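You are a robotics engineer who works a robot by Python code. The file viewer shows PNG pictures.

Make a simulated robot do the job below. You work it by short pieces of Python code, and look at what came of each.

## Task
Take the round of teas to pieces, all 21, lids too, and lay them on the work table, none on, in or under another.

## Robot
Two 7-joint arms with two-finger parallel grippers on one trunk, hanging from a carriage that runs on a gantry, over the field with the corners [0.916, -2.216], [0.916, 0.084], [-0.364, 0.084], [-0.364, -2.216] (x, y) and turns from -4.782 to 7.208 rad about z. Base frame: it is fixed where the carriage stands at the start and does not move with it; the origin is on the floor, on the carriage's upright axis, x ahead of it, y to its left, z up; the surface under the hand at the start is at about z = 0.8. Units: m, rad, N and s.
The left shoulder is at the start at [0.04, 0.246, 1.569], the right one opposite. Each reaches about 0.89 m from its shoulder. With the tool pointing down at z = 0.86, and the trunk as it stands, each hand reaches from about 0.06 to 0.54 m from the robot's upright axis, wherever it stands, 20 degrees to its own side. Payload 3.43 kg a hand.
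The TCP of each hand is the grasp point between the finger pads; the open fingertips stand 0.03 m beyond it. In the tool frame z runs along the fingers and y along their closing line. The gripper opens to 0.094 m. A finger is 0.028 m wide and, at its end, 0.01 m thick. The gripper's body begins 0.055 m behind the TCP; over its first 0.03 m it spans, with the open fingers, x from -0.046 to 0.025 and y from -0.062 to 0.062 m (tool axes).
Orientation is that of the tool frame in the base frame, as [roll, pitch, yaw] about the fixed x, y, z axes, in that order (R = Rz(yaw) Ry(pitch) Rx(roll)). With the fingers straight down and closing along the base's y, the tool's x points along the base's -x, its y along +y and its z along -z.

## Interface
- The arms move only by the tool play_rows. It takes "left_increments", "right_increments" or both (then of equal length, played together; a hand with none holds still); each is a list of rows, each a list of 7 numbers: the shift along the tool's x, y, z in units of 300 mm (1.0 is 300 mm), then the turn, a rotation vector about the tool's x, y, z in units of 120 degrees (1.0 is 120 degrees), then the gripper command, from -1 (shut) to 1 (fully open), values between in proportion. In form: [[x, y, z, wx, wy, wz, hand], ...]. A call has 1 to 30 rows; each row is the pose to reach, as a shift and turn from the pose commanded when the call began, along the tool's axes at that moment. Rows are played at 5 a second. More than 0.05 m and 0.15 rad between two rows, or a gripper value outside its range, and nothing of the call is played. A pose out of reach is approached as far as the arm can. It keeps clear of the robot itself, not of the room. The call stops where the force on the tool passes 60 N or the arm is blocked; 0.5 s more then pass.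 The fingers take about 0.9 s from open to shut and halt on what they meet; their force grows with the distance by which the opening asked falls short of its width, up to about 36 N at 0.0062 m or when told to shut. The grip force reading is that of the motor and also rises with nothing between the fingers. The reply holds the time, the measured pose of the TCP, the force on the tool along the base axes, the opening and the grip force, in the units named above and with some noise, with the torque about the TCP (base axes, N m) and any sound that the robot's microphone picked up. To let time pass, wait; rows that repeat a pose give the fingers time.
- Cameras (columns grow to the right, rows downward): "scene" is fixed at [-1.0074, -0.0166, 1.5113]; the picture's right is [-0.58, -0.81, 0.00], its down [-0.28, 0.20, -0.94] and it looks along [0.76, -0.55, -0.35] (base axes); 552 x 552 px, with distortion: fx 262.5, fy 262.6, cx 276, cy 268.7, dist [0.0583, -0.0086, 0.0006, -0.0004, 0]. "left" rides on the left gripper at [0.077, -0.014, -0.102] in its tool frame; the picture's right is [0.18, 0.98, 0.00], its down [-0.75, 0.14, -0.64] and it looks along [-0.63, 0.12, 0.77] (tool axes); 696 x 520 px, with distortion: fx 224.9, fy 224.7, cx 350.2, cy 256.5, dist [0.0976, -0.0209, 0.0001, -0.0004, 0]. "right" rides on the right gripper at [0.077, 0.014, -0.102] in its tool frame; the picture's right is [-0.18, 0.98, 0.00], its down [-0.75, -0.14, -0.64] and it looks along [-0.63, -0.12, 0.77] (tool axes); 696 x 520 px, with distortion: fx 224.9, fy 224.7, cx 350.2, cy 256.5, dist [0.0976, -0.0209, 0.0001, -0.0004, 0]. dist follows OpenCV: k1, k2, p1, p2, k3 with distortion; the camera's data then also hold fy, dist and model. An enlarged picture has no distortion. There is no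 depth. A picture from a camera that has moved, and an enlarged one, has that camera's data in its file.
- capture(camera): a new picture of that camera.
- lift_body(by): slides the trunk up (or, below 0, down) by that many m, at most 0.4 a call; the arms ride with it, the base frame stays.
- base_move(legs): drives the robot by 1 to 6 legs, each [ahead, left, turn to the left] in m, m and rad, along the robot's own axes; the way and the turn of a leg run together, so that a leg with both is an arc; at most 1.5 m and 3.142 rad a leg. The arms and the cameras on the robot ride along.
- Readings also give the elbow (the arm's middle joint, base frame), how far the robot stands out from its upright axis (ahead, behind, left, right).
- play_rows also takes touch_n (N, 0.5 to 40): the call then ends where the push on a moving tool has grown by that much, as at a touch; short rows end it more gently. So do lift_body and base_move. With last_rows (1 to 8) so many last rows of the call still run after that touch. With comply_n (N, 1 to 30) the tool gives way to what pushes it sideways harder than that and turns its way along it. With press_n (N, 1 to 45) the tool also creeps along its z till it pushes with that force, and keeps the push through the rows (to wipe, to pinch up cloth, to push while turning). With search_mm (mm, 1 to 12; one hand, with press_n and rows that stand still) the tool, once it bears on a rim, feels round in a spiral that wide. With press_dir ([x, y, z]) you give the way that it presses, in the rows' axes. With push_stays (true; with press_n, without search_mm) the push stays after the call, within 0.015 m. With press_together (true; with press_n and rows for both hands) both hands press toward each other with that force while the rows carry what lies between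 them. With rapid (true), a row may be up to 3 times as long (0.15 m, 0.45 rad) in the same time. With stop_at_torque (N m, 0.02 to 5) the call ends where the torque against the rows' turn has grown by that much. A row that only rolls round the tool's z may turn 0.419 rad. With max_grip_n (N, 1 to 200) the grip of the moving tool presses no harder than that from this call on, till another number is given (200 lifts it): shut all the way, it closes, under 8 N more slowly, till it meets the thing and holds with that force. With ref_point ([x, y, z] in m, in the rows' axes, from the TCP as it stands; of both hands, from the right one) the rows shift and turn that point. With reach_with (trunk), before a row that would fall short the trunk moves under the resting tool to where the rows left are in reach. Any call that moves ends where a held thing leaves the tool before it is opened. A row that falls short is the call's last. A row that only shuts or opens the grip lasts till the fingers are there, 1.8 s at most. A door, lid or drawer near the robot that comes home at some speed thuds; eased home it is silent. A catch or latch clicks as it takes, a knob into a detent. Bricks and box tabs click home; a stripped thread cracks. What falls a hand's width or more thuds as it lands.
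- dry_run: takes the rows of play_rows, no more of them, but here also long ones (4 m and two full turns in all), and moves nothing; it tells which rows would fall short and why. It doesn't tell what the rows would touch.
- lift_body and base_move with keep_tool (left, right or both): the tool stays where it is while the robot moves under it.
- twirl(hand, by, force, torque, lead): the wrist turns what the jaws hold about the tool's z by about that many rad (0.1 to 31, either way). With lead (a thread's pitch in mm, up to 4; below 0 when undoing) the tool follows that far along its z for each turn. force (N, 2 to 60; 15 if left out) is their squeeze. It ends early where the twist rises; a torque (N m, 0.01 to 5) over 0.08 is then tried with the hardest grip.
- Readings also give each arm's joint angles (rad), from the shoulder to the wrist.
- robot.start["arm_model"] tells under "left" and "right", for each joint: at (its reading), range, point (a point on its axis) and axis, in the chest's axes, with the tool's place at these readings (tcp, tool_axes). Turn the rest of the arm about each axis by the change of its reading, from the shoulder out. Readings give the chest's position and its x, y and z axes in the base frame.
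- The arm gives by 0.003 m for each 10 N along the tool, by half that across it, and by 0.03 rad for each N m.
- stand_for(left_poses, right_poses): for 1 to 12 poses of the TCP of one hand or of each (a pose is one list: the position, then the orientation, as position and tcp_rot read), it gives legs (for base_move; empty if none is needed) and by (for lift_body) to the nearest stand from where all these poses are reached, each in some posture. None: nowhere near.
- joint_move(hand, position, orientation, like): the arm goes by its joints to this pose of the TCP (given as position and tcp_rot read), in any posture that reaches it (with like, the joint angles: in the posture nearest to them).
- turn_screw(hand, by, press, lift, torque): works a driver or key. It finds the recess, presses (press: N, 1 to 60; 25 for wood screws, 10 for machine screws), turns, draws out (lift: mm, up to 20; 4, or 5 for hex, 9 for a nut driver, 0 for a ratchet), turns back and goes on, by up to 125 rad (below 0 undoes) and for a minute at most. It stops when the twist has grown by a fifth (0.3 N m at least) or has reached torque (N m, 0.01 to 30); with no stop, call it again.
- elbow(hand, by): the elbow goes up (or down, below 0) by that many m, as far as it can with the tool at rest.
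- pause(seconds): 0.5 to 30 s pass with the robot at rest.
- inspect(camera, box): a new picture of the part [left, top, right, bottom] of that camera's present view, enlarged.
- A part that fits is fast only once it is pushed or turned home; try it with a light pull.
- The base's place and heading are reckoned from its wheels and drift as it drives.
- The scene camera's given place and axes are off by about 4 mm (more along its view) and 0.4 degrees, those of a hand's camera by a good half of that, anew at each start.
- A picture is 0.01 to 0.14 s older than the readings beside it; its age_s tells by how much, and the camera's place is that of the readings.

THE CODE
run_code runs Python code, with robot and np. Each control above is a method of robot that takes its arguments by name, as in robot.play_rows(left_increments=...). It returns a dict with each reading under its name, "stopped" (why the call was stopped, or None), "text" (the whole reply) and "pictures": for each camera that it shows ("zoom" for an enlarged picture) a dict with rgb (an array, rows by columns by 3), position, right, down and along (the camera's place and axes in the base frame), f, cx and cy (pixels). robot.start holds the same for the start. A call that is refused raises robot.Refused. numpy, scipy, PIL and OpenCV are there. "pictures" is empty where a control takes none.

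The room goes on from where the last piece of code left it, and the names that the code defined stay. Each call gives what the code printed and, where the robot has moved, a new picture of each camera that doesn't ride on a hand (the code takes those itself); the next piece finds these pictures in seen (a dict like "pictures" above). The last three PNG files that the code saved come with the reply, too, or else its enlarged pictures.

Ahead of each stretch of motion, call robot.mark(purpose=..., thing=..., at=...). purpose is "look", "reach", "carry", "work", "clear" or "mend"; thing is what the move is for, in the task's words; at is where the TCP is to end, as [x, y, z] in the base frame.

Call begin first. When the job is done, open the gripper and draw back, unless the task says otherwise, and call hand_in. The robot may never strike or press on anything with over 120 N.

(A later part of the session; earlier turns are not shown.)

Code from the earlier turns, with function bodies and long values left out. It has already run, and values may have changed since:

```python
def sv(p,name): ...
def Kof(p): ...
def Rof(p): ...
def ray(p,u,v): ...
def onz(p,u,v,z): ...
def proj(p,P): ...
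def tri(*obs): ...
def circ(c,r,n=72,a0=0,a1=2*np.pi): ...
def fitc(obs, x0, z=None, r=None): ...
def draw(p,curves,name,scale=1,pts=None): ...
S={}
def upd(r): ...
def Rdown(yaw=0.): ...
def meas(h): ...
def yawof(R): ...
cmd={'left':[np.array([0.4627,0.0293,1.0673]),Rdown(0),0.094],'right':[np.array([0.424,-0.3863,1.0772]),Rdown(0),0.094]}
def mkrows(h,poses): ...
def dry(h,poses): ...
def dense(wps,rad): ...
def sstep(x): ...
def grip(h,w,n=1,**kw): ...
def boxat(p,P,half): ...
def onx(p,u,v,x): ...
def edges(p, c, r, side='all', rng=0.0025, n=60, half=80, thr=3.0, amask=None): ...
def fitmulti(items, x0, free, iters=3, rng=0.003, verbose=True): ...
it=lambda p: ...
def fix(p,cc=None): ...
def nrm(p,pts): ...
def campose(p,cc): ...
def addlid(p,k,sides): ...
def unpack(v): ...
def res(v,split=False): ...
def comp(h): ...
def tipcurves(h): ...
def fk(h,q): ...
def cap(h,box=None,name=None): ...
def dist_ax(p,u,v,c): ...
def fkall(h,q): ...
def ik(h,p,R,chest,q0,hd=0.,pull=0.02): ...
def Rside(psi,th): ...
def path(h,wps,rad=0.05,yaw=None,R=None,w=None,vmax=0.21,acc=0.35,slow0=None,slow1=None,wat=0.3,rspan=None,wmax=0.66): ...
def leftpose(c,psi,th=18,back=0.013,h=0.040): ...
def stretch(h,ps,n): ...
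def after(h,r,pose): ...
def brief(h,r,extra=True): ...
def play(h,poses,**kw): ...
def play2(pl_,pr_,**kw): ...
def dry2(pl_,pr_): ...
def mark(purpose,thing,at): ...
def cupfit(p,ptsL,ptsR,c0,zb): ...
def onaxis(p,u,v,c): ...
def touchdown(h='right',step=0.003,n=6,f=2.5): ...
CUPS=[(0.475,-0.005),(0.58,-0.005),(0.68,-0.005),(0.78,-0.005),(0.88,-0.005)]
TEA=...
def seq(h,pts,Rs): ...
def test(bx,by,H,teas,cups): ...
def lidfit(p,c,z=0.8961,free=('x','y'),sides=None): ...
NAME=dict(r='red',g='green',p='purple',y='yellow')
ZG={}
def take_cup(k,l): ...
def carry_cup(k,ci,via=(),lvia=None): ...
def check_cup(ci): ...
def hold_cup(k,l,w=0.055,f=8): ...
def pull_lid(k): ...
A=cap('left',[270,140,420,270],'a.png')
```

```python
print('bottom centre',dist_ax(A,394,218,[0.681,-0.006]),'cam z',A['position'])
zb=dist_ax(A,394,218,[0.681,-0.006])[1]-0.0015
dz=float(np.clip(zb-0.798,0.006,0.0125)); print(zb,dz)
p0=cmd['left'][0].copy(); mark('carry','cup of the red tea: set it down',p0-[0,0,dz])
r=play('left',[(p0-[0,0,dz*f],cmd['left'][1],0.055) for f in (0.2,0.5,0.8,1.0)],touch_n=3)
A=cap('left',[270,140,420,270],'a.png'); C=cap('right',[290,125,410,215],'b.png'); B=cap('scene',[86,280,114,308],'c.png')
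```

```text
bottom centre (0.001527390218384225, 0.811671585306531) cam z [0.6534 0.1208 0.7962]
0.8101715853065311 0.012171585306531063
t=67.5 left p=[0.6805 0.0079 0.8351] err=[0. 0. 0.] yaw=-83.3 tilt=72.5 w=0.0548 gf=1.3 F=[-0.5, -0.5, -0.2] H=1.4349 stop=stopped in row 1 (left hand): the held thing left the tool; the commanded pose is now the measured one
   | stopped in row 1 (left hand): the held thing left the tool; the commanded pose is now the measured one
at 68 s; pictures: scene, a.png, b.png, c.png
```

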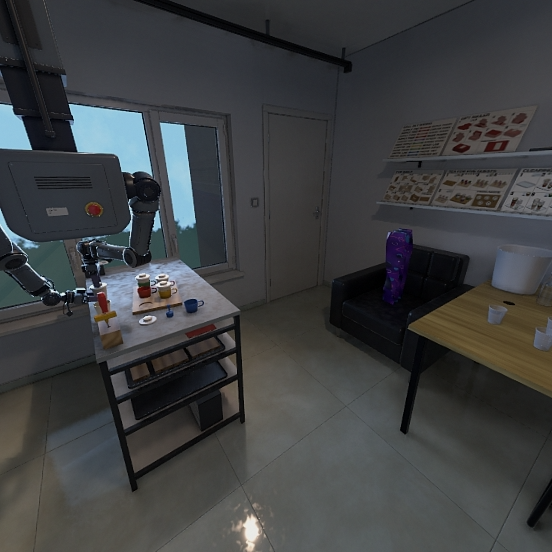

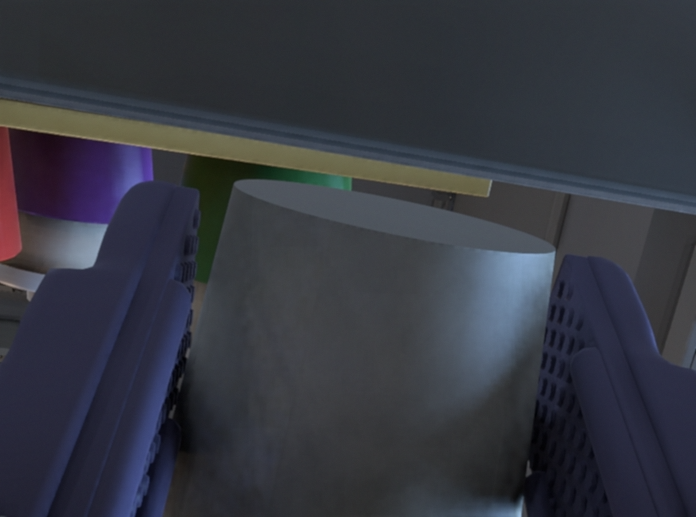

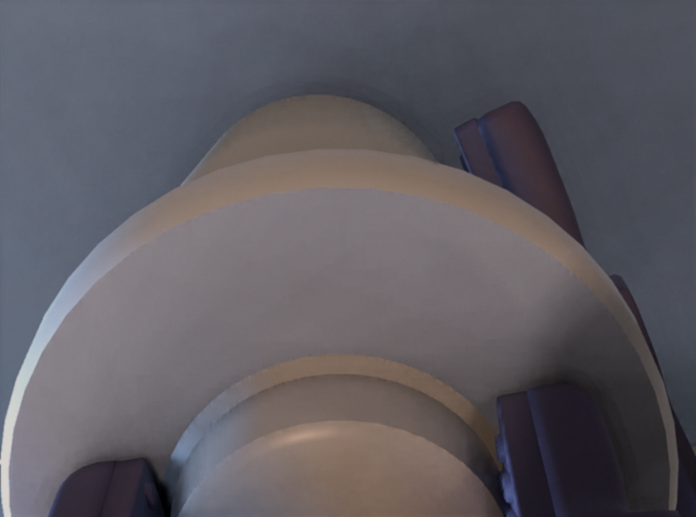

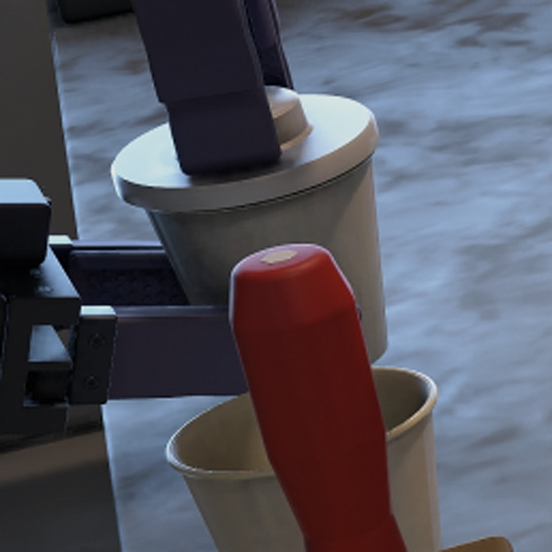

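```python
p0=cmd['left'][0].copy(); mark('carry','cup of the red tea: set it down',p0-[0,0,0.012])
r=play('left',[(p0-[0,0,0.012*f],cmd['left'][1],0.055) for f in (0.2,0.5,0.8,1.0)],touch_n=3)
A=cap('left',[270,140,420,270],'a.png'); C=cap('right',[290,125,410,215],'b.png'); B=cap('scene',[86,280,114,308],'c.png')
```

```text
t=68.9 left p=[0.6807 0.007  0.8228] err=[ 0.2 -0.9 -0.3] yaw=-83.4 tilt=72.5 w=0.0547 gf=0.9 F=[0.8, 0.2, 1.1] H=1.4349 stop=None
at 69 s; pictures: scene, a.png, b.png, c.png
```

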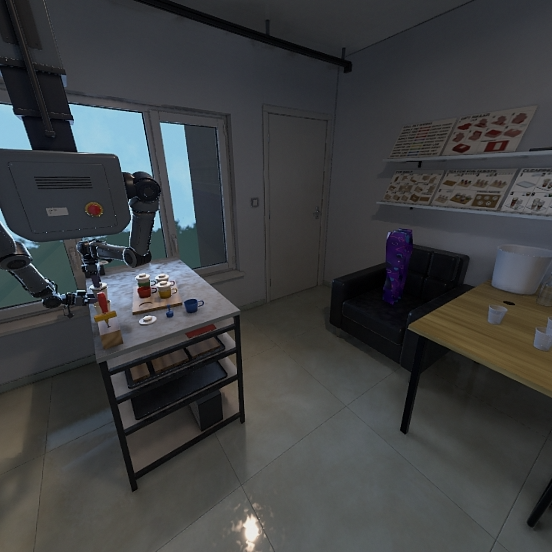

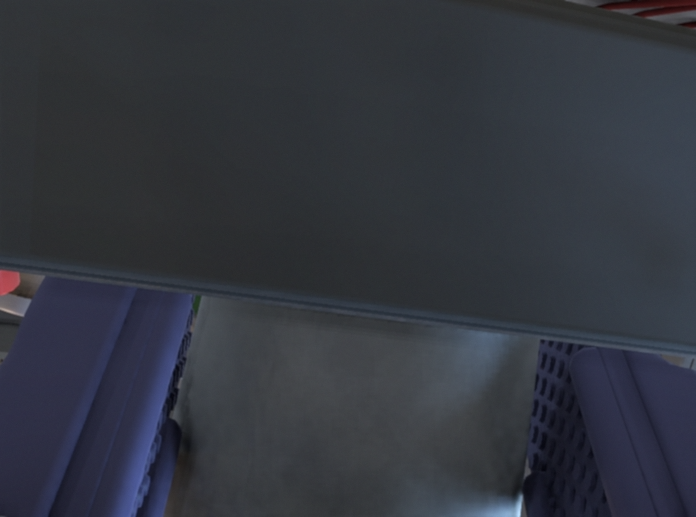

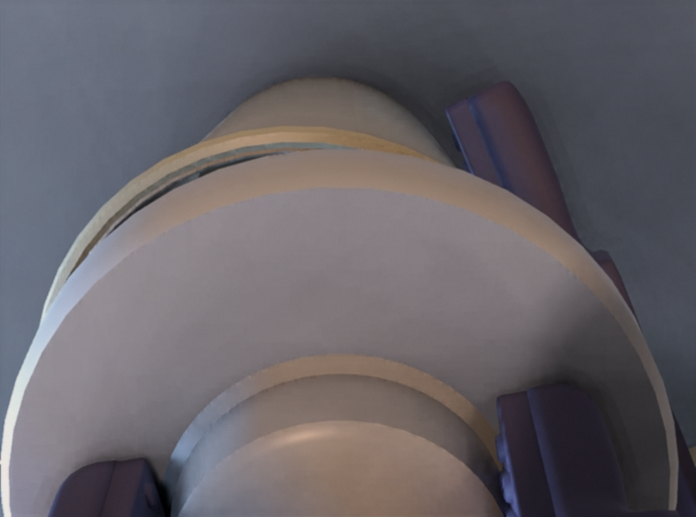

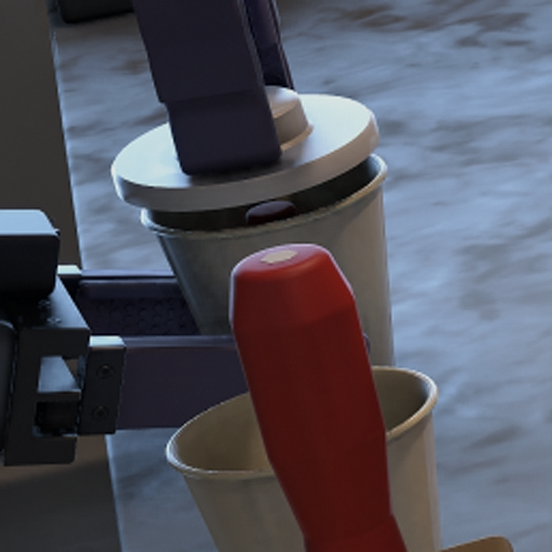

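```python
def lay_lid(k,xy,zcup,nxt=None,lend=None):
    mark('clear',f'cup of the {NAME[k]} tea',cmd['left'][0]); grip('left',0.08)
    p0=cmd['right'][0].copy(); zt=zcup-0.0733+0.001
    pr_=path('right',[np.r_[xy,p0[2]+0.004],np.r_[xy,zt]],rad=0.025,vmax=0.16,slow1=(0.008,0.03))
    l0,R0=cmd['left'][:2]
    if nxt is not None:
        pl,Rl=leftpose(CUPS[nxt],-82,h=0.036); wait=pl-0.085*Rl[:,2]
        pl_=path('left',[l0-0.09*R0[:,2],wait],R=Rl,rad=0.03,rspan=(0.5,1))
    else: pl_=path('left',[l0-0.09*R0[:,2]]+(lend or []),rad=0.03)
    n=max(len(pl_),len(pr_)); pl_=stretch('left',pl_,n); pr_=stretch('right',pr_,n)
    d=dry2(pl_,pr_); print(n,d); assert d.startswith('every')
    mark('carry',f'lid of the {NAME[k]} tea',np.r_[xy,zt]); play2(pl_,pr_)
lay_lid('r',np.array([0.63,-0.094]),0.9106,nxt=1)
C=cap('right',name='b.png'); B=cap('scene',[80,260,160,320],'c.png'); A=cap('left',name='a.png')
```

```text
t=69.7 left p=[0.6807 0.007  0.8227] err=[ 0.2 -0.9 -0.4] yaw=-83.4 tilt=72.5 w=0.0796 gf=0.1 F=[0.0, 0.1, -0.6] H=1.4349 stop=None
10 every row is in reach
t=72.1 left p=[0.5666 0.0891 0.8629] err=[-0.4  1.8 -1.9] yaw=-83.4 tilt=72.5 w=0.0796 gf=0.0 F=[0.3, 0.7, 0.4] H=1.4355 stop=None
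t=72.1 right p=[ 0.6297 -0.0964  0.8373] err=[-0.3 -2.4 -1. ] yaw=80.4 tilt=0.2 w=0.0373 gf=14.3 F=[-3.6, -0.1, 10.5] H=1.4355 stop=None
at 72 s; pictures: scene, b.png, c.png, a.png
```

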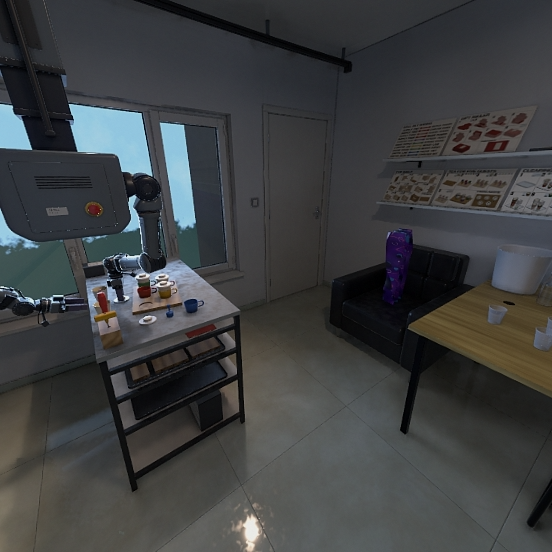

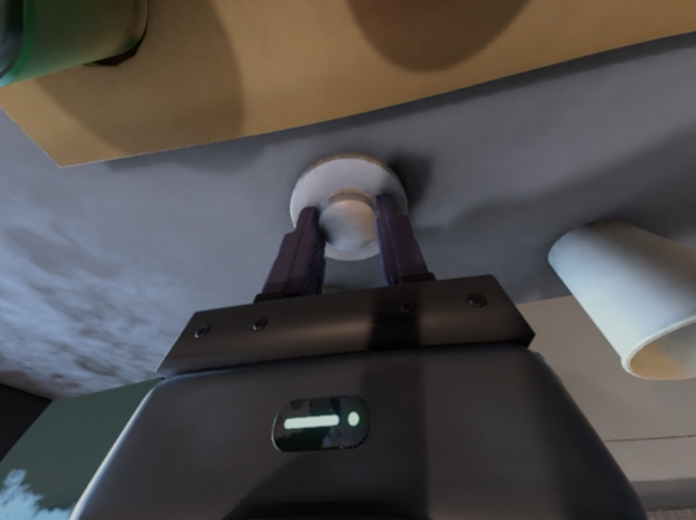

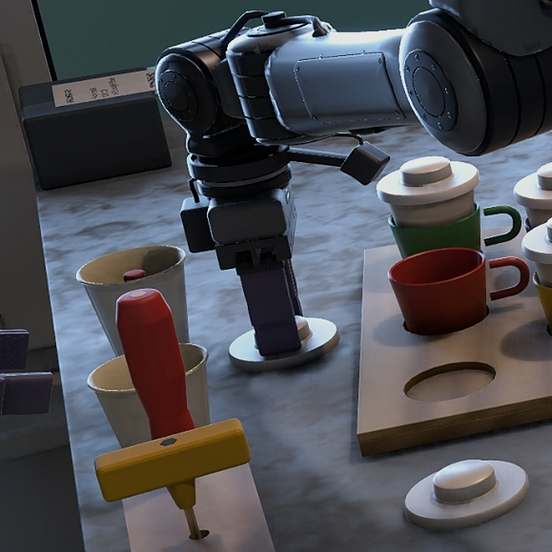

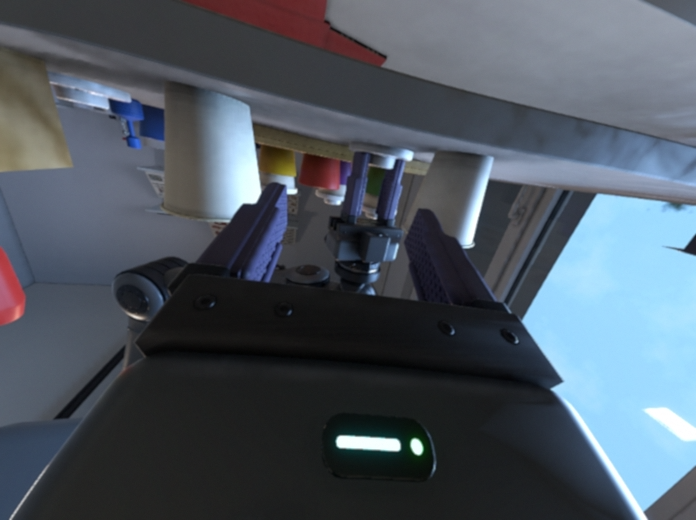

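```python
cmd['right'][0]=cmd['right'][0]+[0,-0.0015,-0.002]
def sync(h,k=0.6): cmd[h][0]=cmd[h][0]+k*(meas(h)[0]-cmd[h][0])
def to_infuser(k,ci):
    p0=cmd['right'][0].copy(); c=CUPS[ci]
    mark('clear',f'lid of the {NAME[k]} tea',p0+[0,0,0.03]); grip('right',0.05)
    mark('reach',f'infuser of the {NAME[k]} tea',[c[0],c[1],0.882])
    ps=path('right',[np.r_[p0[:2],0.938],[c[0],c[1],0.925]],rad=0.035,w=0.0215,wat=0.2,vmax=0.17,slow0=(0.008,0.06))
    play('right',ps); sync('right')
    return cap('right',[295,135,405,245],'a.png')
C=to_infuser('r',2)
```

```text
t=73.3 right p=[ 0.6297 -0.0965  0.8372] err=[-0.3 -1.   0.9] yaw=80.4 tilt=0.2 w=0.0504 gf=0.1 F=[-1.1, 0.0, 0.2] H=1.4353 stop=None
t=76.3 right p=[ 0.679  -0.005   0.9243] err=[-1.   0.  -0.7] yaw=80.4 tilt=0.4 w=0.0216 gf=0.2 F=[0.3, 0.4, -0.1] H=1.4353 stop=None
at 76 s; pictures: scene, a.png
```

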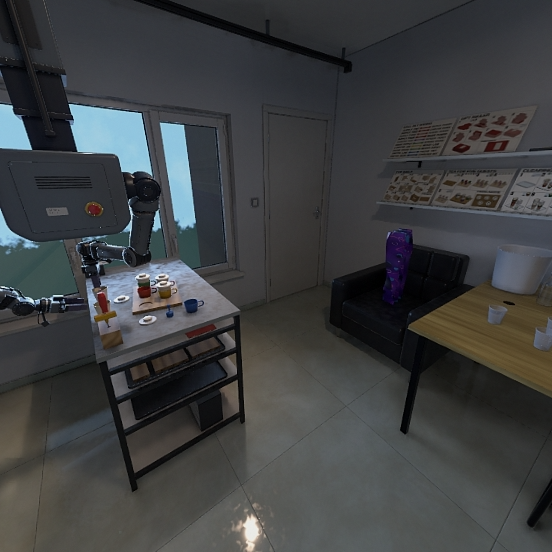

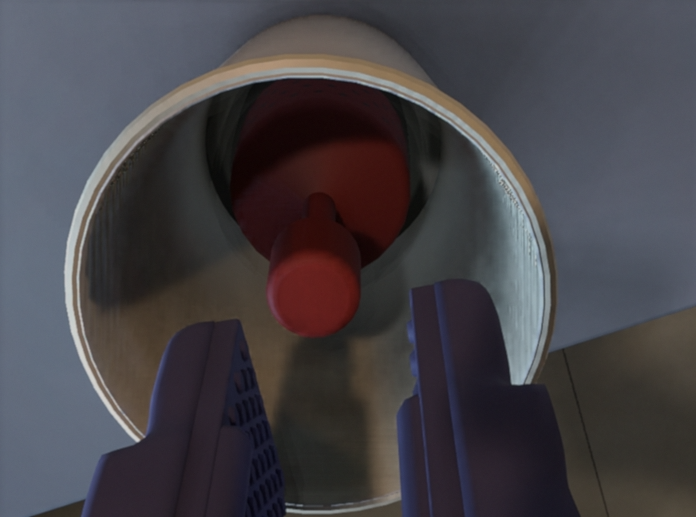

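```python
def rimfit(p,c):
    x=fitmulti([(p,0,'r',(-130,130))],dict(x=c[0],y=c[1],z=0.875,r=0.0357),['x','y','r'],rng=0.002); return np.array([x['x'],x['y']])
def take_infuser(k,kt):
    tg=np.array([kt[0],kt[1],0.8825]); mark('reach',f'infuser of the {NAME[k]} tea',tg)
    play('right',path('right',[tg+[0,0,0.028],tg],rad=0.008,vmax=0.07))
    grip('right',0.0,max_grip_n=10); assert 0.011<S['right_gripper_width']<0.017
    return meas('right')[0][2]
def lay_infuser(k,xy,zg,via=(),zc=0.99):
    p0=cmd['right'][0].copy(); zt=zg-0.002+0.0015+(p0[2]-meas('right')[0][2])*0.5
    ps=path('right',[np.r_[p0[:2],zc+0.005]]+[np.r_[v,zc] for v in via]+[np.r_[xy,zc-0.01],np.r_[xy,zt]],rad=[0.03]+[0.06]*len(via)+[0.045],slow0=(0.012,0.06),slow1=(0.008,0.03))
    d=dry('right',ps); print(len(ps),d); assert d.startswith('every')
    mark('carry',f'infuser of the {NAME[k]} tea',np.r_[xy,zt]); play('right',ps)
kt=onz(C,313,295,0.8665); print(kt)
rimr=[(65,275),(80,200),(130,122),(200,75),(310,53),(400,72),(480,125),(535,200),(557,290),(545,360),(130,432),(85,365),(340,514),(395,505)]
cf,e=fitc([(C,rimr)],[0.68,-0.005,0.875,0.035],z=0.875); print(cf,e)
assert np.linalg.norm(kt[:2]-cf[:2])<0.004
zg=take_infuser('r',kt)
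lay_infuser('r',np.array([0.805,-0.195]),zg,via=[(0.775,-0.10)])
C0=cap('right',name='b.png'); B=cap('scene',[80,255,180,330],'c.png')
```

```text
[ 0.6838 -0.007   0.8665]
[ 0.6836 -0.0073  0.875   0.0367] 0.0003067713173493872
t=77.8 right p=[ 0.6846 -0.0065  0.8823] err=[ 0.8  0.5 -0.2] yaw=80.4 tilt=0.4 w=0.0216 gf=0.0 F=[0.2, -1.3, 0.1] H=1.4353 stop=None
t=78.9 right p=[ 0.6846 -0.0066  0.8821] err=[ 0.8  0.4 -0.4] yaw=80.4 tilt=0.4 w=0.0145 gf=6.6 F=[-0.6, -0.2, 0.2] H=1.4353 stop=None
14 every row is in reach
t=82.1 right p=[ 0.8057 -0.1961  0.8828] err=[ 0.7 -1.1  1. ] yaw=80.3 tilt=0.4 w=0.0144 gf=5.7 F=[-0.5, 0.3, -0.2] H=1.4353 stop=None
at 82 s; pictures: scene, b.png, c.png
```

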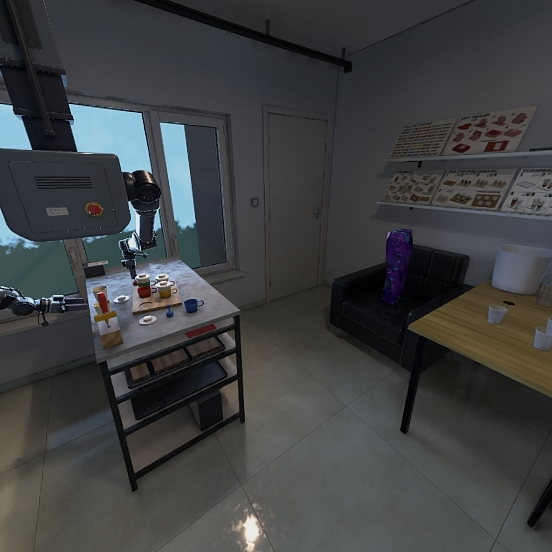

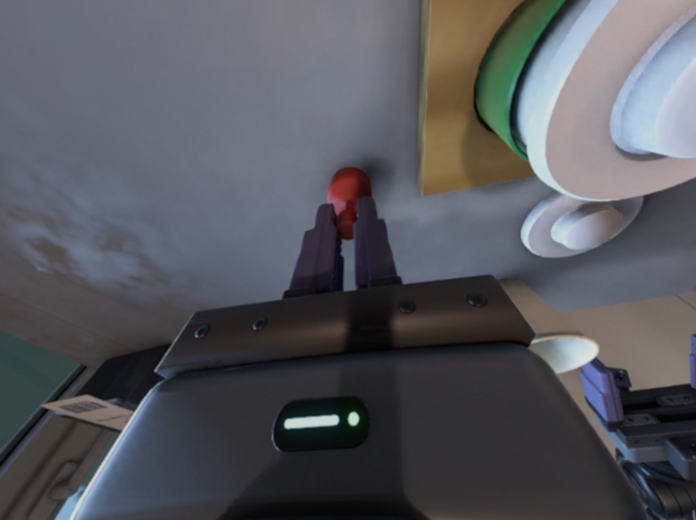

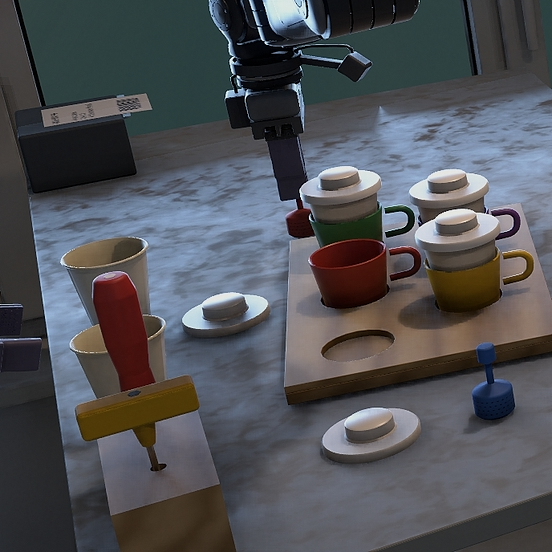

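```python
def to_holder(k,zc=0.975,via=()):
    p0=cmd['right'][0].copy(); T=TEA[k]
    mark('clear',f'infuser of the {NAME[k]} tea',p0+[0,0,0.04]); grip('right',0.03)
    mark('reach',f'holder of the {NAME[k]} tea',[*T,0.873])
    ps=path('right',[np.r_[p0[:2],zc]]+[np.r_[v,zc] for v in via]+[np.r_[T,zc],np.r_[T,0.925]],rad=[0.04]+[0.06]*len(via)+[0.03],w=0.088,wat=0.15,slow0=(0.012,0.06))
    d=dry('right',ps); print(len(ps),d); assert d.startswith('every')
    play('right',ps); sync('right')
    C=cap('right',[260,100,440,260],'a.png')
    x=fitmulti([(C,0,0.0352,(-150,150))],dict(x=T[0],y=T[1],z=0.865),['x','y'],rng=0.003)
    draw(C,[circ([x['x'],x['y'],0.865],0.0352)],'a.png',1.2); return np.array([x['x'],x['y']]),C
r=touchdown(step=0.002,n=4)
hf,C=to_holder('r')
```

```text
t=83.5 right p=[ 0.8048 -0.1945  0.8781] err=[0. 0. 0.] yaw=80.3 tilt=0.3 w=0.0144 gf=6.2 F=[-1.1, 0.1, 0.3] H=1.4353 stop=stopped in row 4 (right hand): the force on the tool changed by as much as was asked; the commanded pose now lies on the row's line, as far along as the tool got
   | stopped in row 4 (right hand): the force on the tool changed by as much as was asked; the commanded pose now lies on the row's line, as far along as the tool got
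t=84.0 right p=[ 0.8047 -0.1947  0.878 ] err=[-0.3  0.3 -0.1] yaw=80.3 tilt=0.3 w=0.0301 gf=0.1 F=[0.1, -0.2, -0.3] H=1.4353 stop=None
12 every row is in reach
t=86.7 right p=[ 0.5662 -0.208   0.9257] err=[-0.7 -1.8  0.7] yaw=80.4 tilt=0.3 w=0.0881 gf=0.0 F=[-0.1, 0.5, 0.3] H=1.4353 stop=None
{'x': 0.5667, 'y': -0.2063, 'z': 0.865} [(18, 0.66)]
at 87 s; pictures: scene, a.png
```

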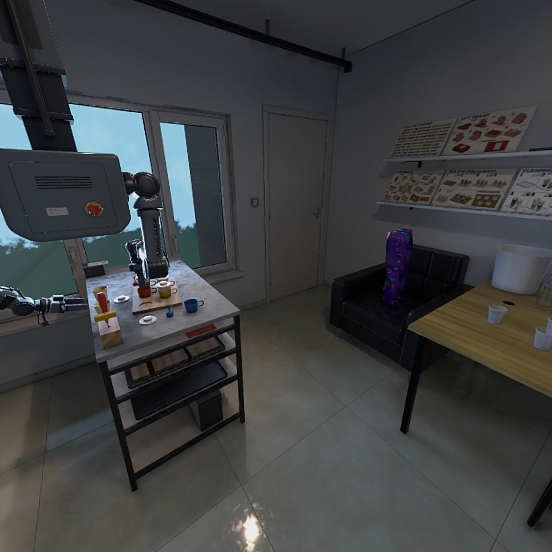

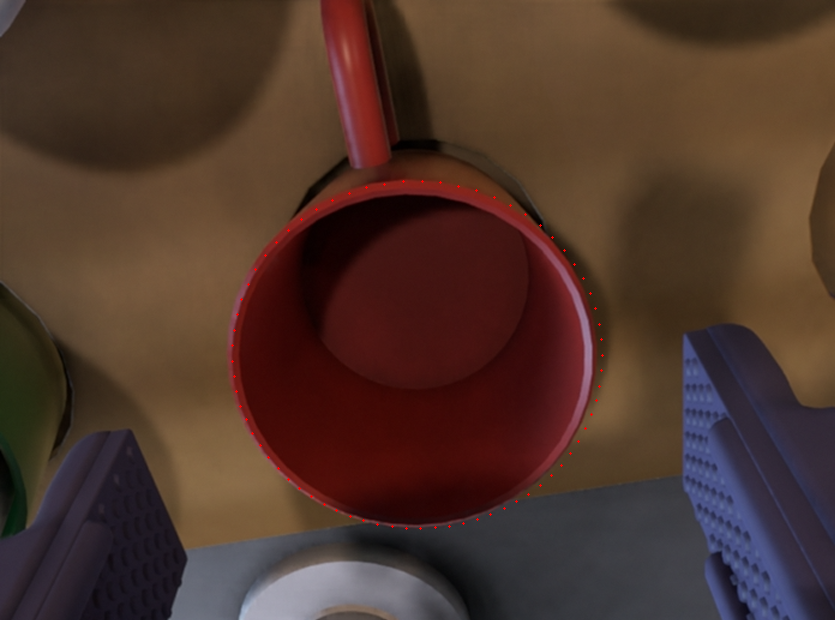

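```python
def move_holder(k,hf,xy,zc=0.995,via=(),rad0=0.035):
    tg=np.r_[hf,0.873]
    play('right',path('right',[tg+[0,0,0.03],tg],rad=0.01,vmax=0.09))
    grip('right',0.0,max_grip_n=12); assert 0.068<S['right_gripper_width']<0.073
    p0=cmd['right'][0].copy(); zt=p0[2]-0.013+0.004
    ps=path('right',[np.r_[p0[:2],zc]]+[np.r_[v,zc] for v in via]+[np.r_[xy,zc],np.r_[xy,zt]],rad=[rad0]+[0.06]*len(via)+[0.045],slow0=(0.012,0.05),slow1=(0.008,0.04))
    d=dry('right',ps); print(len(ps),d); assert d.startswith('every')
    mark('carry',f'holder of the {NAME[k]} tea',np.r_[xy,zt-0.004]); play('right',ps)
    return touchdown(step=0.0025,n=5)
r=move_holder('r',np.array([0.5677,-0.2063]),np.array([0.52,-0.485]))
C0=cap('right',name='b.png'); B=cap('scene',[110,255,230,345],'c.png')
```

```text
t=88.0 right p=[ 0.5674 -0.205   0.8735] err=[-0.3  1.3  0.5] yaw=80.2 tilt=0.4 w=0.0881 gf=0.1 F=[-0.3, -0.6, 0.2] H=1.4353 stop=None
t=90.0 right p=[ 0.5676 -0.2049  0.8735] err=[-0.1  1.4  0.5] yaw=80.2 tilt=0.4 w=0.0707 gf=10.0 F=[-0.3, -0.1, 0.1] H=1.4353 stop=None
17 every row is in reach
t=93.8 right p=[ 0.5201 -0.484   0.863 ] err=[ 0.1  1.  -1. ] yaw=80.4 tilt=0.3 w=0.0707 gf=10.2 F=[0.1, -0.4, 0.0] H=1.4353 stop=None
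t=95.1 right p=[ 0.5187 -0.4836  0.8571] err=[0. 0. 0.] yaw=80.4 tilt=0.3 w=0.0707 gf=10.2 F=[0.8, -0.8, 0.1] H=1.4353 stop=stopped in row 4 (right hand): the force on the tool changed by as much as was asked; the commanded pose now lies on the row's line, as far along as the tool got
   | stopped in row 4 (right hand): the force on the tool changed by as much as was asked; the commanded pose now lies on the row's line, as far along as the tool got
at 95 s; pictures: scene, b.png, c.png
```

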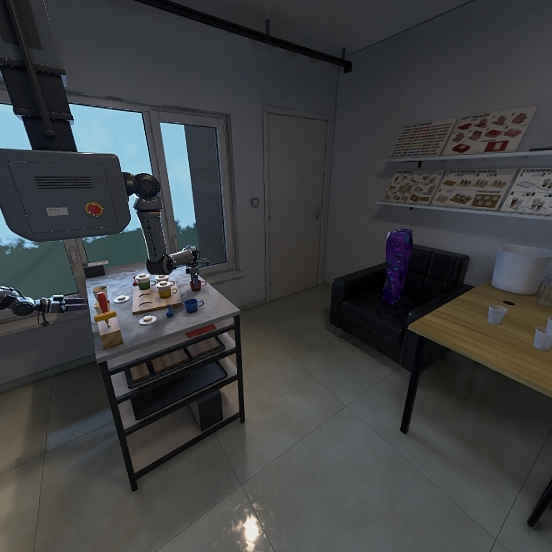

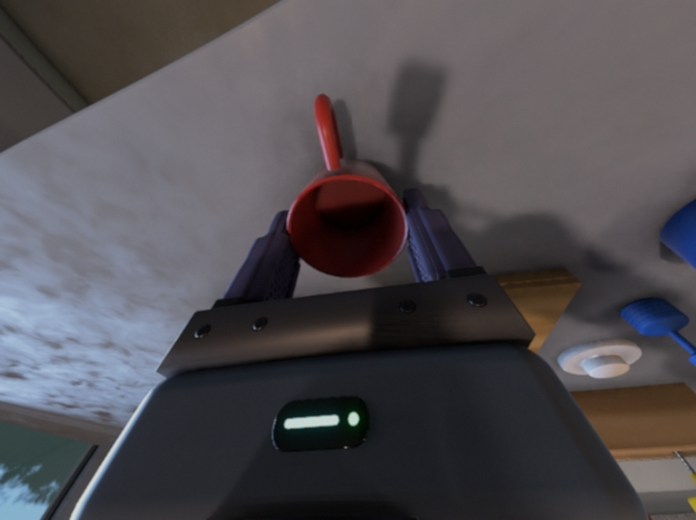

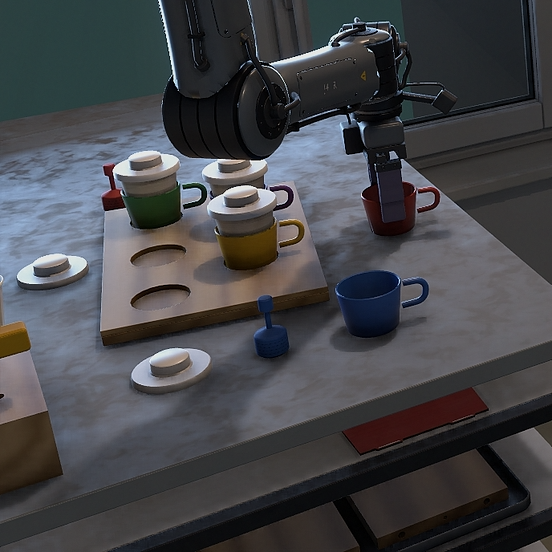

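```python
def to_lid(kprev,k,via=()):
    p0=cmd['right'][0].copy(); T=TEA[k]
    mark('clear',f'holder of the {NAME[kprev]} tea',p0+[0,0,0.05]); grip('right',0.086)
    mark('reach',f'lid of the {NAME[k]} tea',[*T,0.928])
    ps=path('right',[np.r_[p0[:2],0.975]]+[np.r_[v,0.975] for v in via]+[np.r_[T,0.968]],rad=0.05,w=0.058,wat=0.25,slow0=(0.012,0.07))
    d=dry('right',ps); print(len(ps),d); assert d.startswith('every')
    play('right',ps); sync('right')
    C=cap('right',[270,110,430,250]); l=lidfit(C,T); lidfit(C,T,free=('x','y','z')); draw(C,[circ(l,0.0384)],'a.png',1.2); return l
ly=to_lid('r','y')
```

```text
t=95.8 right p=[ 0.5186 -0.4836  0.857 ] err=[-1.4  1.4 -0.1] yaw=80.4 tilt=0.3 w=0.0853 gf=0.1 F=[0.4, 0.9, -0.1] H=1.4353 stop=None
11 every row is in reach
t=99.0 right p=[ 0.4916 -0.2959  0.9682] err=[0.8 0.9 0.2] yaw=80.3 tilt=0.4 w=0.0576 gf=0.1 F=[0.3, 0.3, 0.3] H=1.4354 stop=None
{'x': 0.4912, 'y': -0.2979, 'z': 0.8961} [(28, 0.27), (28, 0.17)]
{'x': 0.4911, 'y': -0.298, 'z': 0.8964} [(28, 0.21), (28, 0.19)]
at 99 s; pictures: scene, a.png
```

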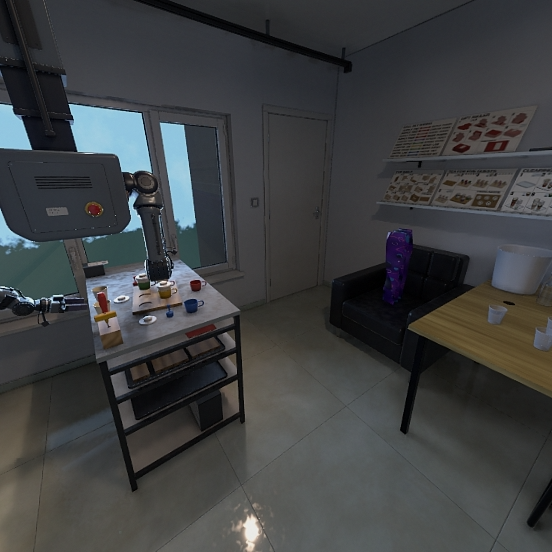

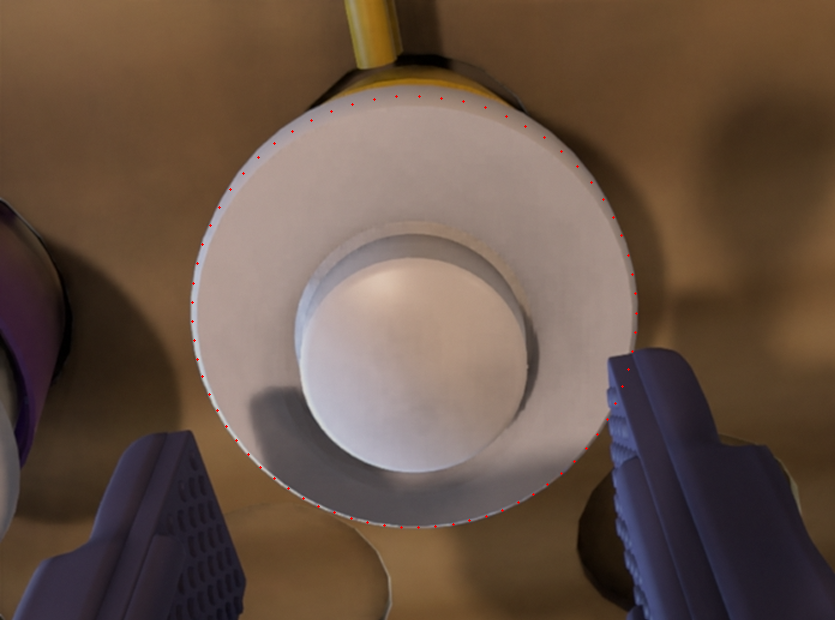

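```python
def carry_cup(k,ci,via=(),lvia=None):
    c=CUPS[ci]; p0=cmd['right'][0].copy(); zt=ZG[k]-0.0177-0.0002
    pr_=path('right',[np.r_[p0[:2],1.005]]+[np.r_[v,1.003] for v in via]+[[c[0],c[1],1.0],[c[0],c[1],zt]],rad=[0.03]+[0.06]*len(via)+[0.035],slow0=(0.01,0.06),slow1=(0.008,0.03))
    pl,Rl=leftpose(c,-82,h=0.040)
    pl_=path('left',(lvia or [])+[pl-0.06*Rl[:,2],pl],R=Rl,rad=0.03,w=0.08,wat=0)
    n=len(pr_); m=max(len(pl_),n-6); pl_=stretch('left',pl_,m); pl_=pl_+[pl_[-1]]*(n-m)
    d=dry2(pl_,pr_); print(n,d); assert d.startswith('every')
    mark('carry',f'lidded cup of the {NAME[k]} tea',[c[0],c[1],zt])
    play2(pl_,pr_)
TEA['y']=ly[:2]; sync('left')
take_cup('y',ly)
carry_cup('y',1)
l=check_cup(1)
```

```text
t=100.3 right p=[ 0.4911 -0.298   0.9297] err=[-0.1  0.4  0.4] yaw=80.3 tilt=0.4 w=0.0576 gf=0.0 F=[0.0, 0.4, -0.6] H=1.4354 stop=None
t=102.2 right p=[ 0.4911 -0.2981  0.9297] err=[-0.1  0.3  0.4] yaw=80.3 tilt=0.4 w=0.0374 gf=17.2 F=[-0.7, -0.3, 0.8] H=1.4354 stop=None
15 every row is in reach
t=105.6 left p=[0.578  0.0076 0.8431] err=[-0.3  0.4  0.6] yaw=-83.4 tilt=72.5 w=0.0796 gf=0.1 F=[0.8, -0.3, 0.5] H=1.4353 stop=None
t=105.6 right p=[ 0.5808 -0.0064  0.9119] err=[ 0.8 -1.4  0.1] yaw=80.3 tilt=0.4 w=0.0374 gf=17.2 F=[-0.5, -0.7, 1.8] H=1.4353 stop=None
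{'x': 0.581, 'y': -0.0069, 'z': 0.8785} [(23, 0.18), (30, 0.12), (30, 0.06)]
in left frame [0.0071 0.001  0.0177]
at 106 s; pictures: scene, a.png, b.png
```

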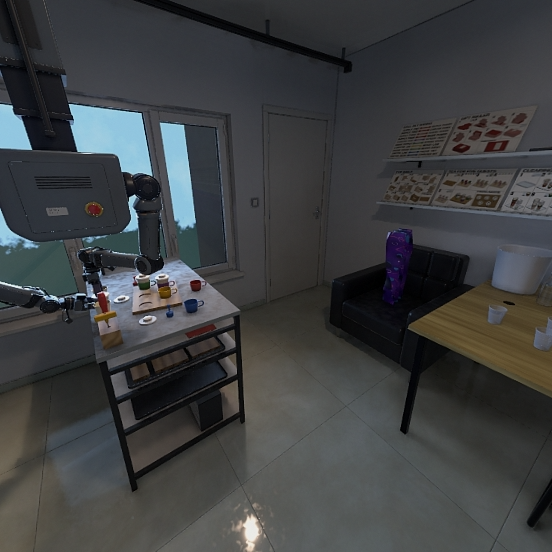

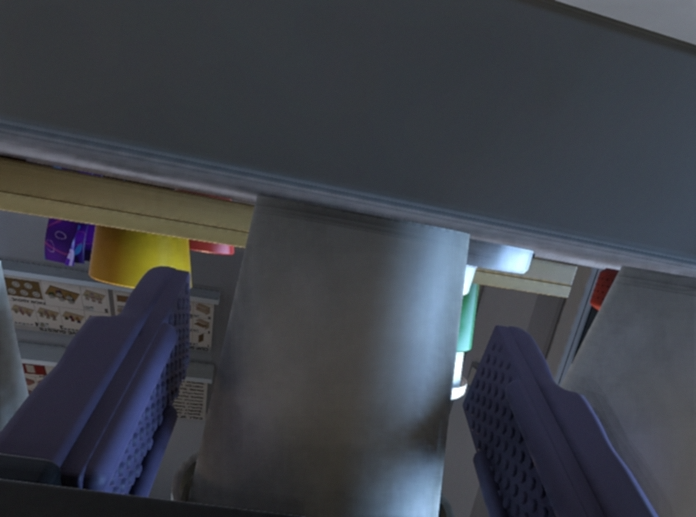

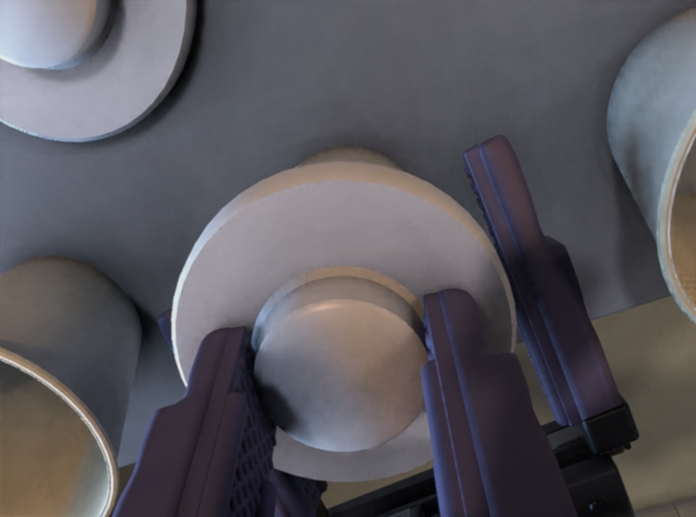

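```python
def hold_cup(k,l,w=0.058,f=12):
    pm,Rm=meas('left'); dy=(Rm.T@(np.r_[l[:2],0.838]-pm))[1]; assert abs(dy)<0.005
    p=cmd['left'][0]+cmd['left'][1][:,1]*(dy if abs(dy)>0.0015 else 0); mark('work',f'cup of the {NAME[k]} tea: hold it',p)
    return play('left',[(p,cmd['left'][1],w)]*(1 if abs(dy)<=0.0015 else 8),max_grip_n=f)
zcup=meas('right')[0][2]
r=hold_cup('y',l)
A=cap('left',[220,60,490,290],'a.png')
```

```text
t=107.7 left p=[0.5777 0.0073 0.8432] err=[-0.6  0.1  0.7] yaw=-83.3 tilt=72.5 w=0.0609 gf=8.3 F=[-1.0, 0.6, 0.7] H=1.4353 stop=None
at 108 s; pictures: scene, a.png
```

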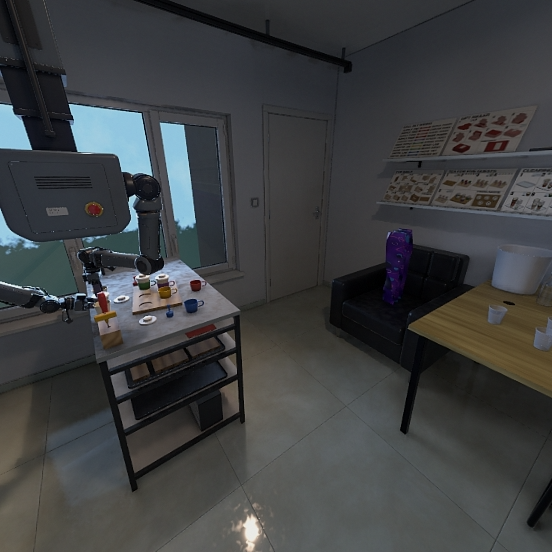

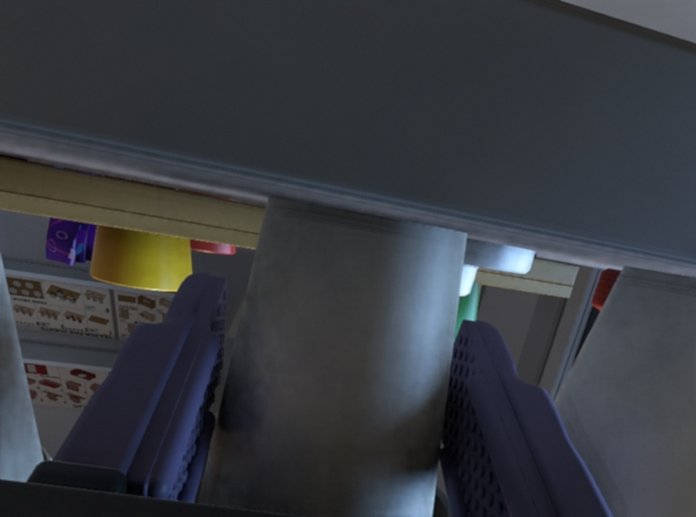

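```python
r=pull_lid('y')
A=cap('left',[220,60,490,290],'a.png'); C=cap('right',[230,90,470,270],'b.png'); B=cap('scene',[80,272,120,312],'c.png')
```

```text
t=109.3 right p=[ 0.5783 -0.0049  0.931 ] err=[0. 0. 0.] yaw=80.2 tilt=0.4 w=0.0374 gf=17.1 F=[0.4, 0.1, -1.3] H=1.4353 stop=stopped in row 4 (left hand): the held thing left the tool; the commanded pose is now the measured one
   | heard: pop
   | stopped in row 4 (left hand): the held thing left the tool; the commanded pose is now the measured one
t=109.3 left p=[0.5773 0.0074 0.8412] err=[-1.   0.2 -1.3] yaw=-83.4 tilt=72.8 w=0.0595 gf=6.6 F=[-0.1, -0.4, -0.3] H=1.4353 stop=stopped in row 4 (left hand): the held thing left the tool; the commanded pose is now the measured one
at 109 s; pictures: scene, a.png, b.png, c.png
```

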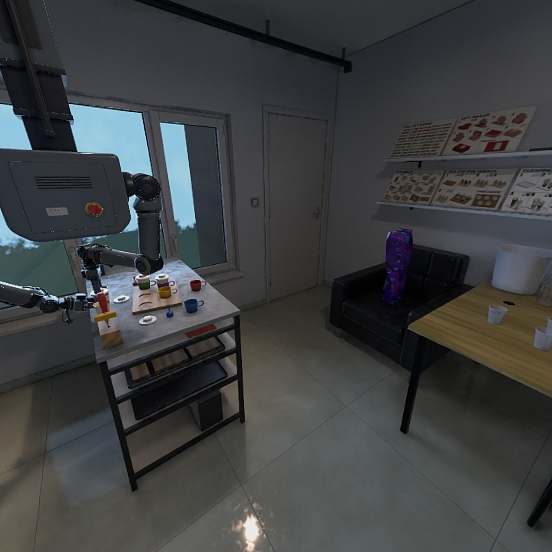

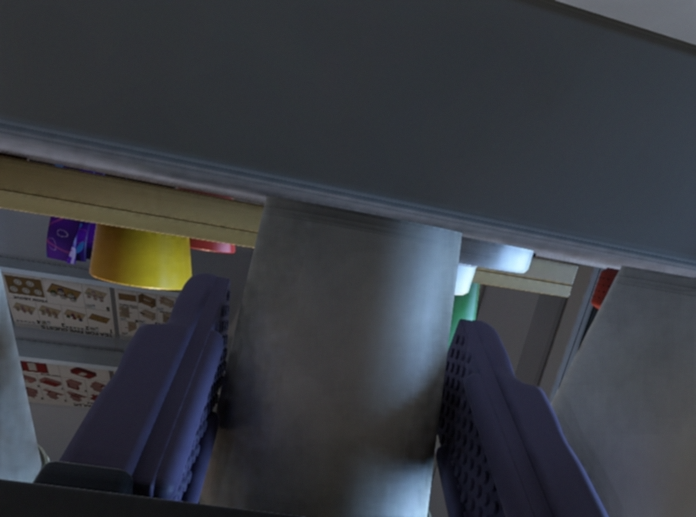

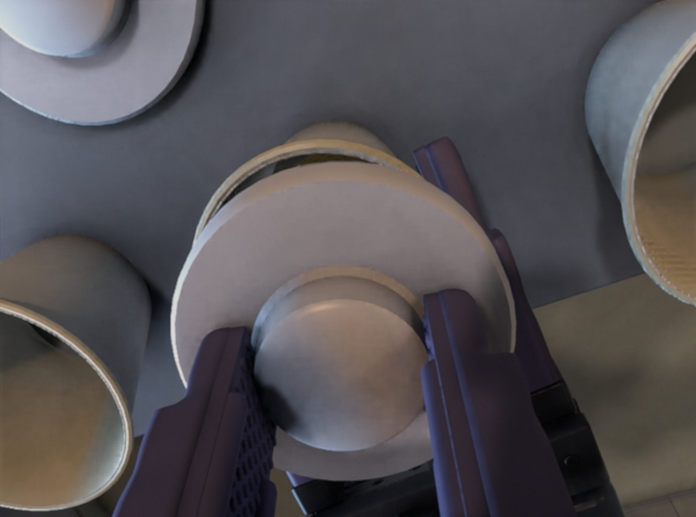

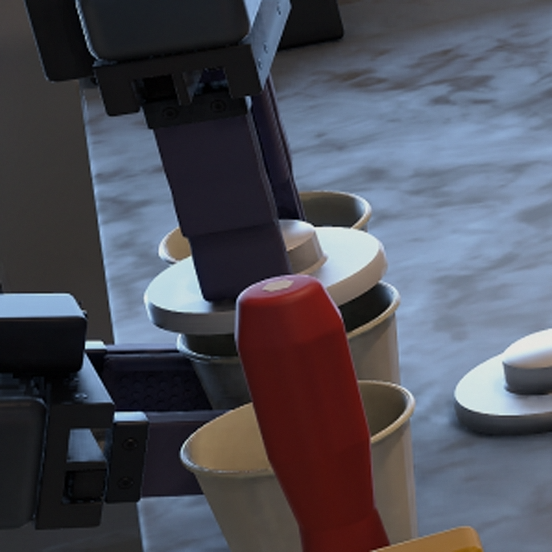

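```python
cmd['left'][0],cmd['left'][1]=meas('left')
CUPS.append((0.605,-0.005))
lay_lid('y',np.array([0.53,-0.082]),zcup,nxt=5)
print(S['right_ft_force'])
C0=cap('right',name='b.png')
if meas('right')[0][2]>zcup-0.0733+0.002: touchdown(step=0.002,n=4)
C=to_infuser('y',1)
```

```text
t=109.9 left p=[0.5773 0.0074 0.8412] err=[0. 0. 0.] yaw=-83.3 tilt=72.8 w=0.0801 gf=0.1 F=[-0.9, -0.1, 0.2] H=1.4352 stop=None
9 every row is in reach
t=112.2 left p=[0.5938 0.0887 0.8664] err=[1.8 1.4 1.6] yaw=-82.4 tilt=71.9 w=0.0801 gf=0.1 F=[0.1, 0.2, 0.0] H=1.4353 stop=None
t=112.2 right p=[ 0.5311 -0.0819  0.8409] err=[1.1 0.1 1.3] yaw=80.2 tilt=0.4 w=0.0374 gf=17.7 F=[0.1, 0.1, -0.3] H=1.4353 stop=None
[0.1, 0.1, -0.3]
t=113.2 right p=[ 0.5309 -0.0829  0.8398] err=[0. 0. 0.] yaw=80.2 tilt=0.4 w=0.0374 gf=16.9 F=[-0.4, -0.3, -0.4] H=1.4352 stop=stopped in row 3 (right hand): the force on the tool changed by as much as was asked; the commanded pose now lies on the row's line, as far along as the tool got
   | stopped in row 3 (right hand): the force on the tool changed by as much as was asked; the commanded pose now lies on the row's line, as far along as the tool got
t=113.9 right p=[ 0.5309 -0.0828  0.8397] err=[ 0.9 -0.8 -0.1] yaw=80.2 tilt=0.4 w=0.0504 gf=0.0 F=[-1.0, -0.7, 0.4] H=1.4353 stop=None
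t=116.0 right p=[ 0.5803 -0.0035  0.9224] err=[ 0.3  1.5 -2.6] yaw=80.3 tilt=0.5 w=0.0263 gf=0.1 F=[-0.2, 0.6, 0.3] H=1.4353 stop=None
at 116 s; pictures: scene, b.png, a.png
```

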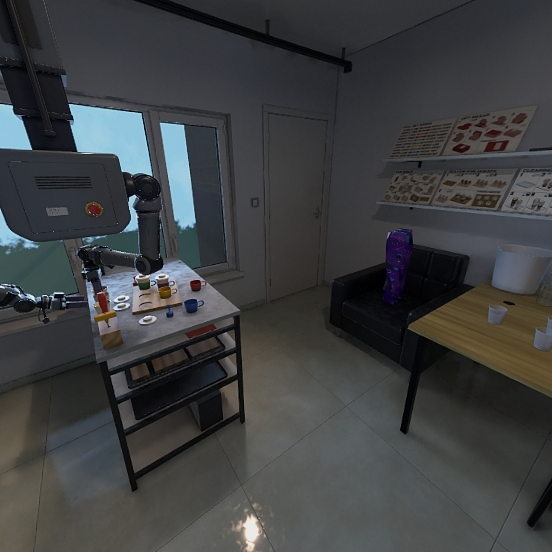

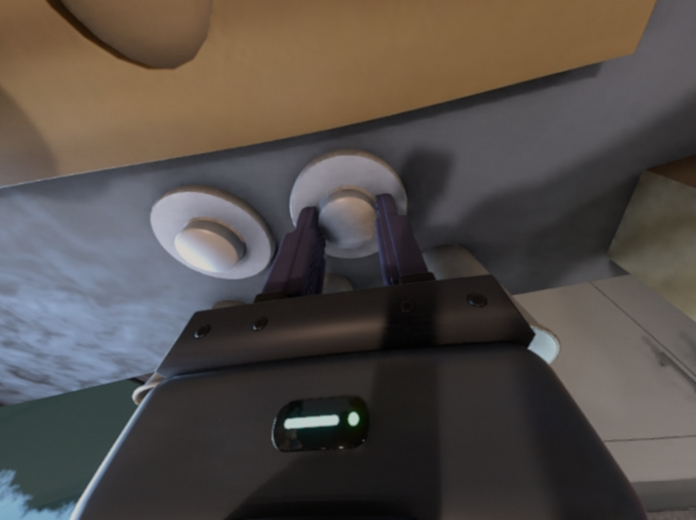

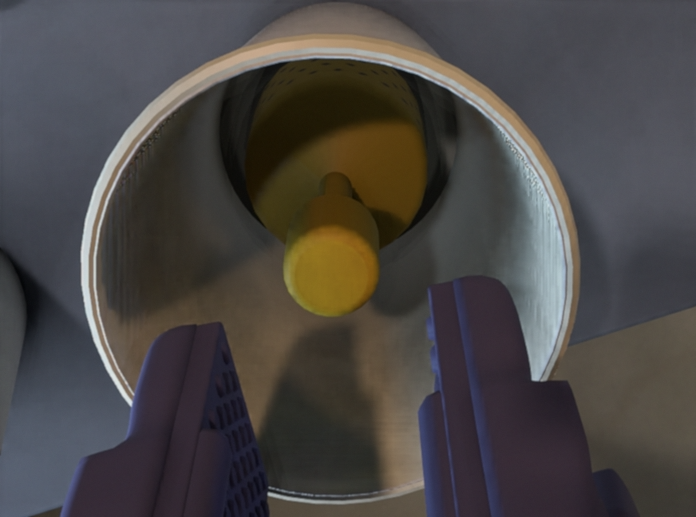

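```python
kt=onz(C,331,272,0.8665); print(kt)
rimy=[(82,270),(95,185),(150,97),(230,52),(330,33),(420,50),(500,103),(555,180),(580,270),(568,345),(132,405),(100,345),(340,503),(410,492)]
cf,e=fitc([(C,rimy)],[0.58,-0.005,0.875,0.035],z=0.875); print(cf,e)
assert np.linalg.norm(kt[:2]-cf[:2])<0.004
zg=take_infuser('y',kt)
lay_infuser('y',np.array([0.44,-0.074]),zg)
if S['right_ft_force'][2]<1.5: touchdown(step=0.002,n=5)
B=cap('scene',[80,255,180,330],'c.png')
hf,C=to_holder('y',zc=0.95)
```

```text
[ 0.5808 -0.0089  0.8665]
[ 0.581  -0.0081  0.875   0.0363] 0.00031456379198191057
t=117.2 right p=[ 0.5814 -0.0091  0.8852] err=[ 0.6 -0.2  2.7] yaw=80.3 tilt=0.5 w=0.0215 gf=0.1 F=[0.0, 0.0, 0.3] H=1.4353 stop=None
t=118.3 right p=[ 0.5814 -0.0092  0.8851] err=[ 0.6 -0.3  2.6] yaw=80.3 tilt=0.5 w=0.0144 gf=6.6 F=[-0.4, -0.3, -0.8] H=1.4353 stop=None
13 every row is in reach
t=121.3 right p=[ 0.4407 -0.0744  0.8848] err=[ 0.7 -0.4  1.5] yaw=80.3 tilt=0.5 w=0.0141 gf=6.6 F=[0.5, 0.1, 0.0] H=1.4353 stop=None
t=122.7 right p=[ 0.4415 -0.0742  0.8801] err=[0. 0. 0.] yaw=80.3 tilt=0.5 w=0.0141 gf=6.4 F=[-0.4, 0.2, 0.4] H=1.4352 stop=stopped in row 4 (right hand): the force on the tool changed by as much as was asked; the commanded pose now lies on the row's line, as far along as the tool got
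   | stopped in row 4 (right hand): the force on the tool changed by as much as was asked; the commanded pose now lies on the row's line, as far along as the tool got
t=123.5 right p=[ 0.4415 -0.0742  0.8801] err=[ 1.5 -0.2  0. ] yaw=80.3 tilt=0.5 w=0.0303 gf=0.1 F=[0.1, 0.4, -0.6] H=1.4353 stop=None
11 every row is in reach
t=126.0 right p=[ 0.4905 -0.2982  0.9258] err=[-0.7 -0.3  0.8] yaw=80.4 tilt=0.4 w=0.088 gf=0.0 F=[0.9, -0.2, 0.0] H=1.4353 stop=None
{'x': 0.4904, 'y': -0.297, 'z': 0.865} [(30, 0.53)]
at 126 s; pictures: scene, c.png, a.png
```

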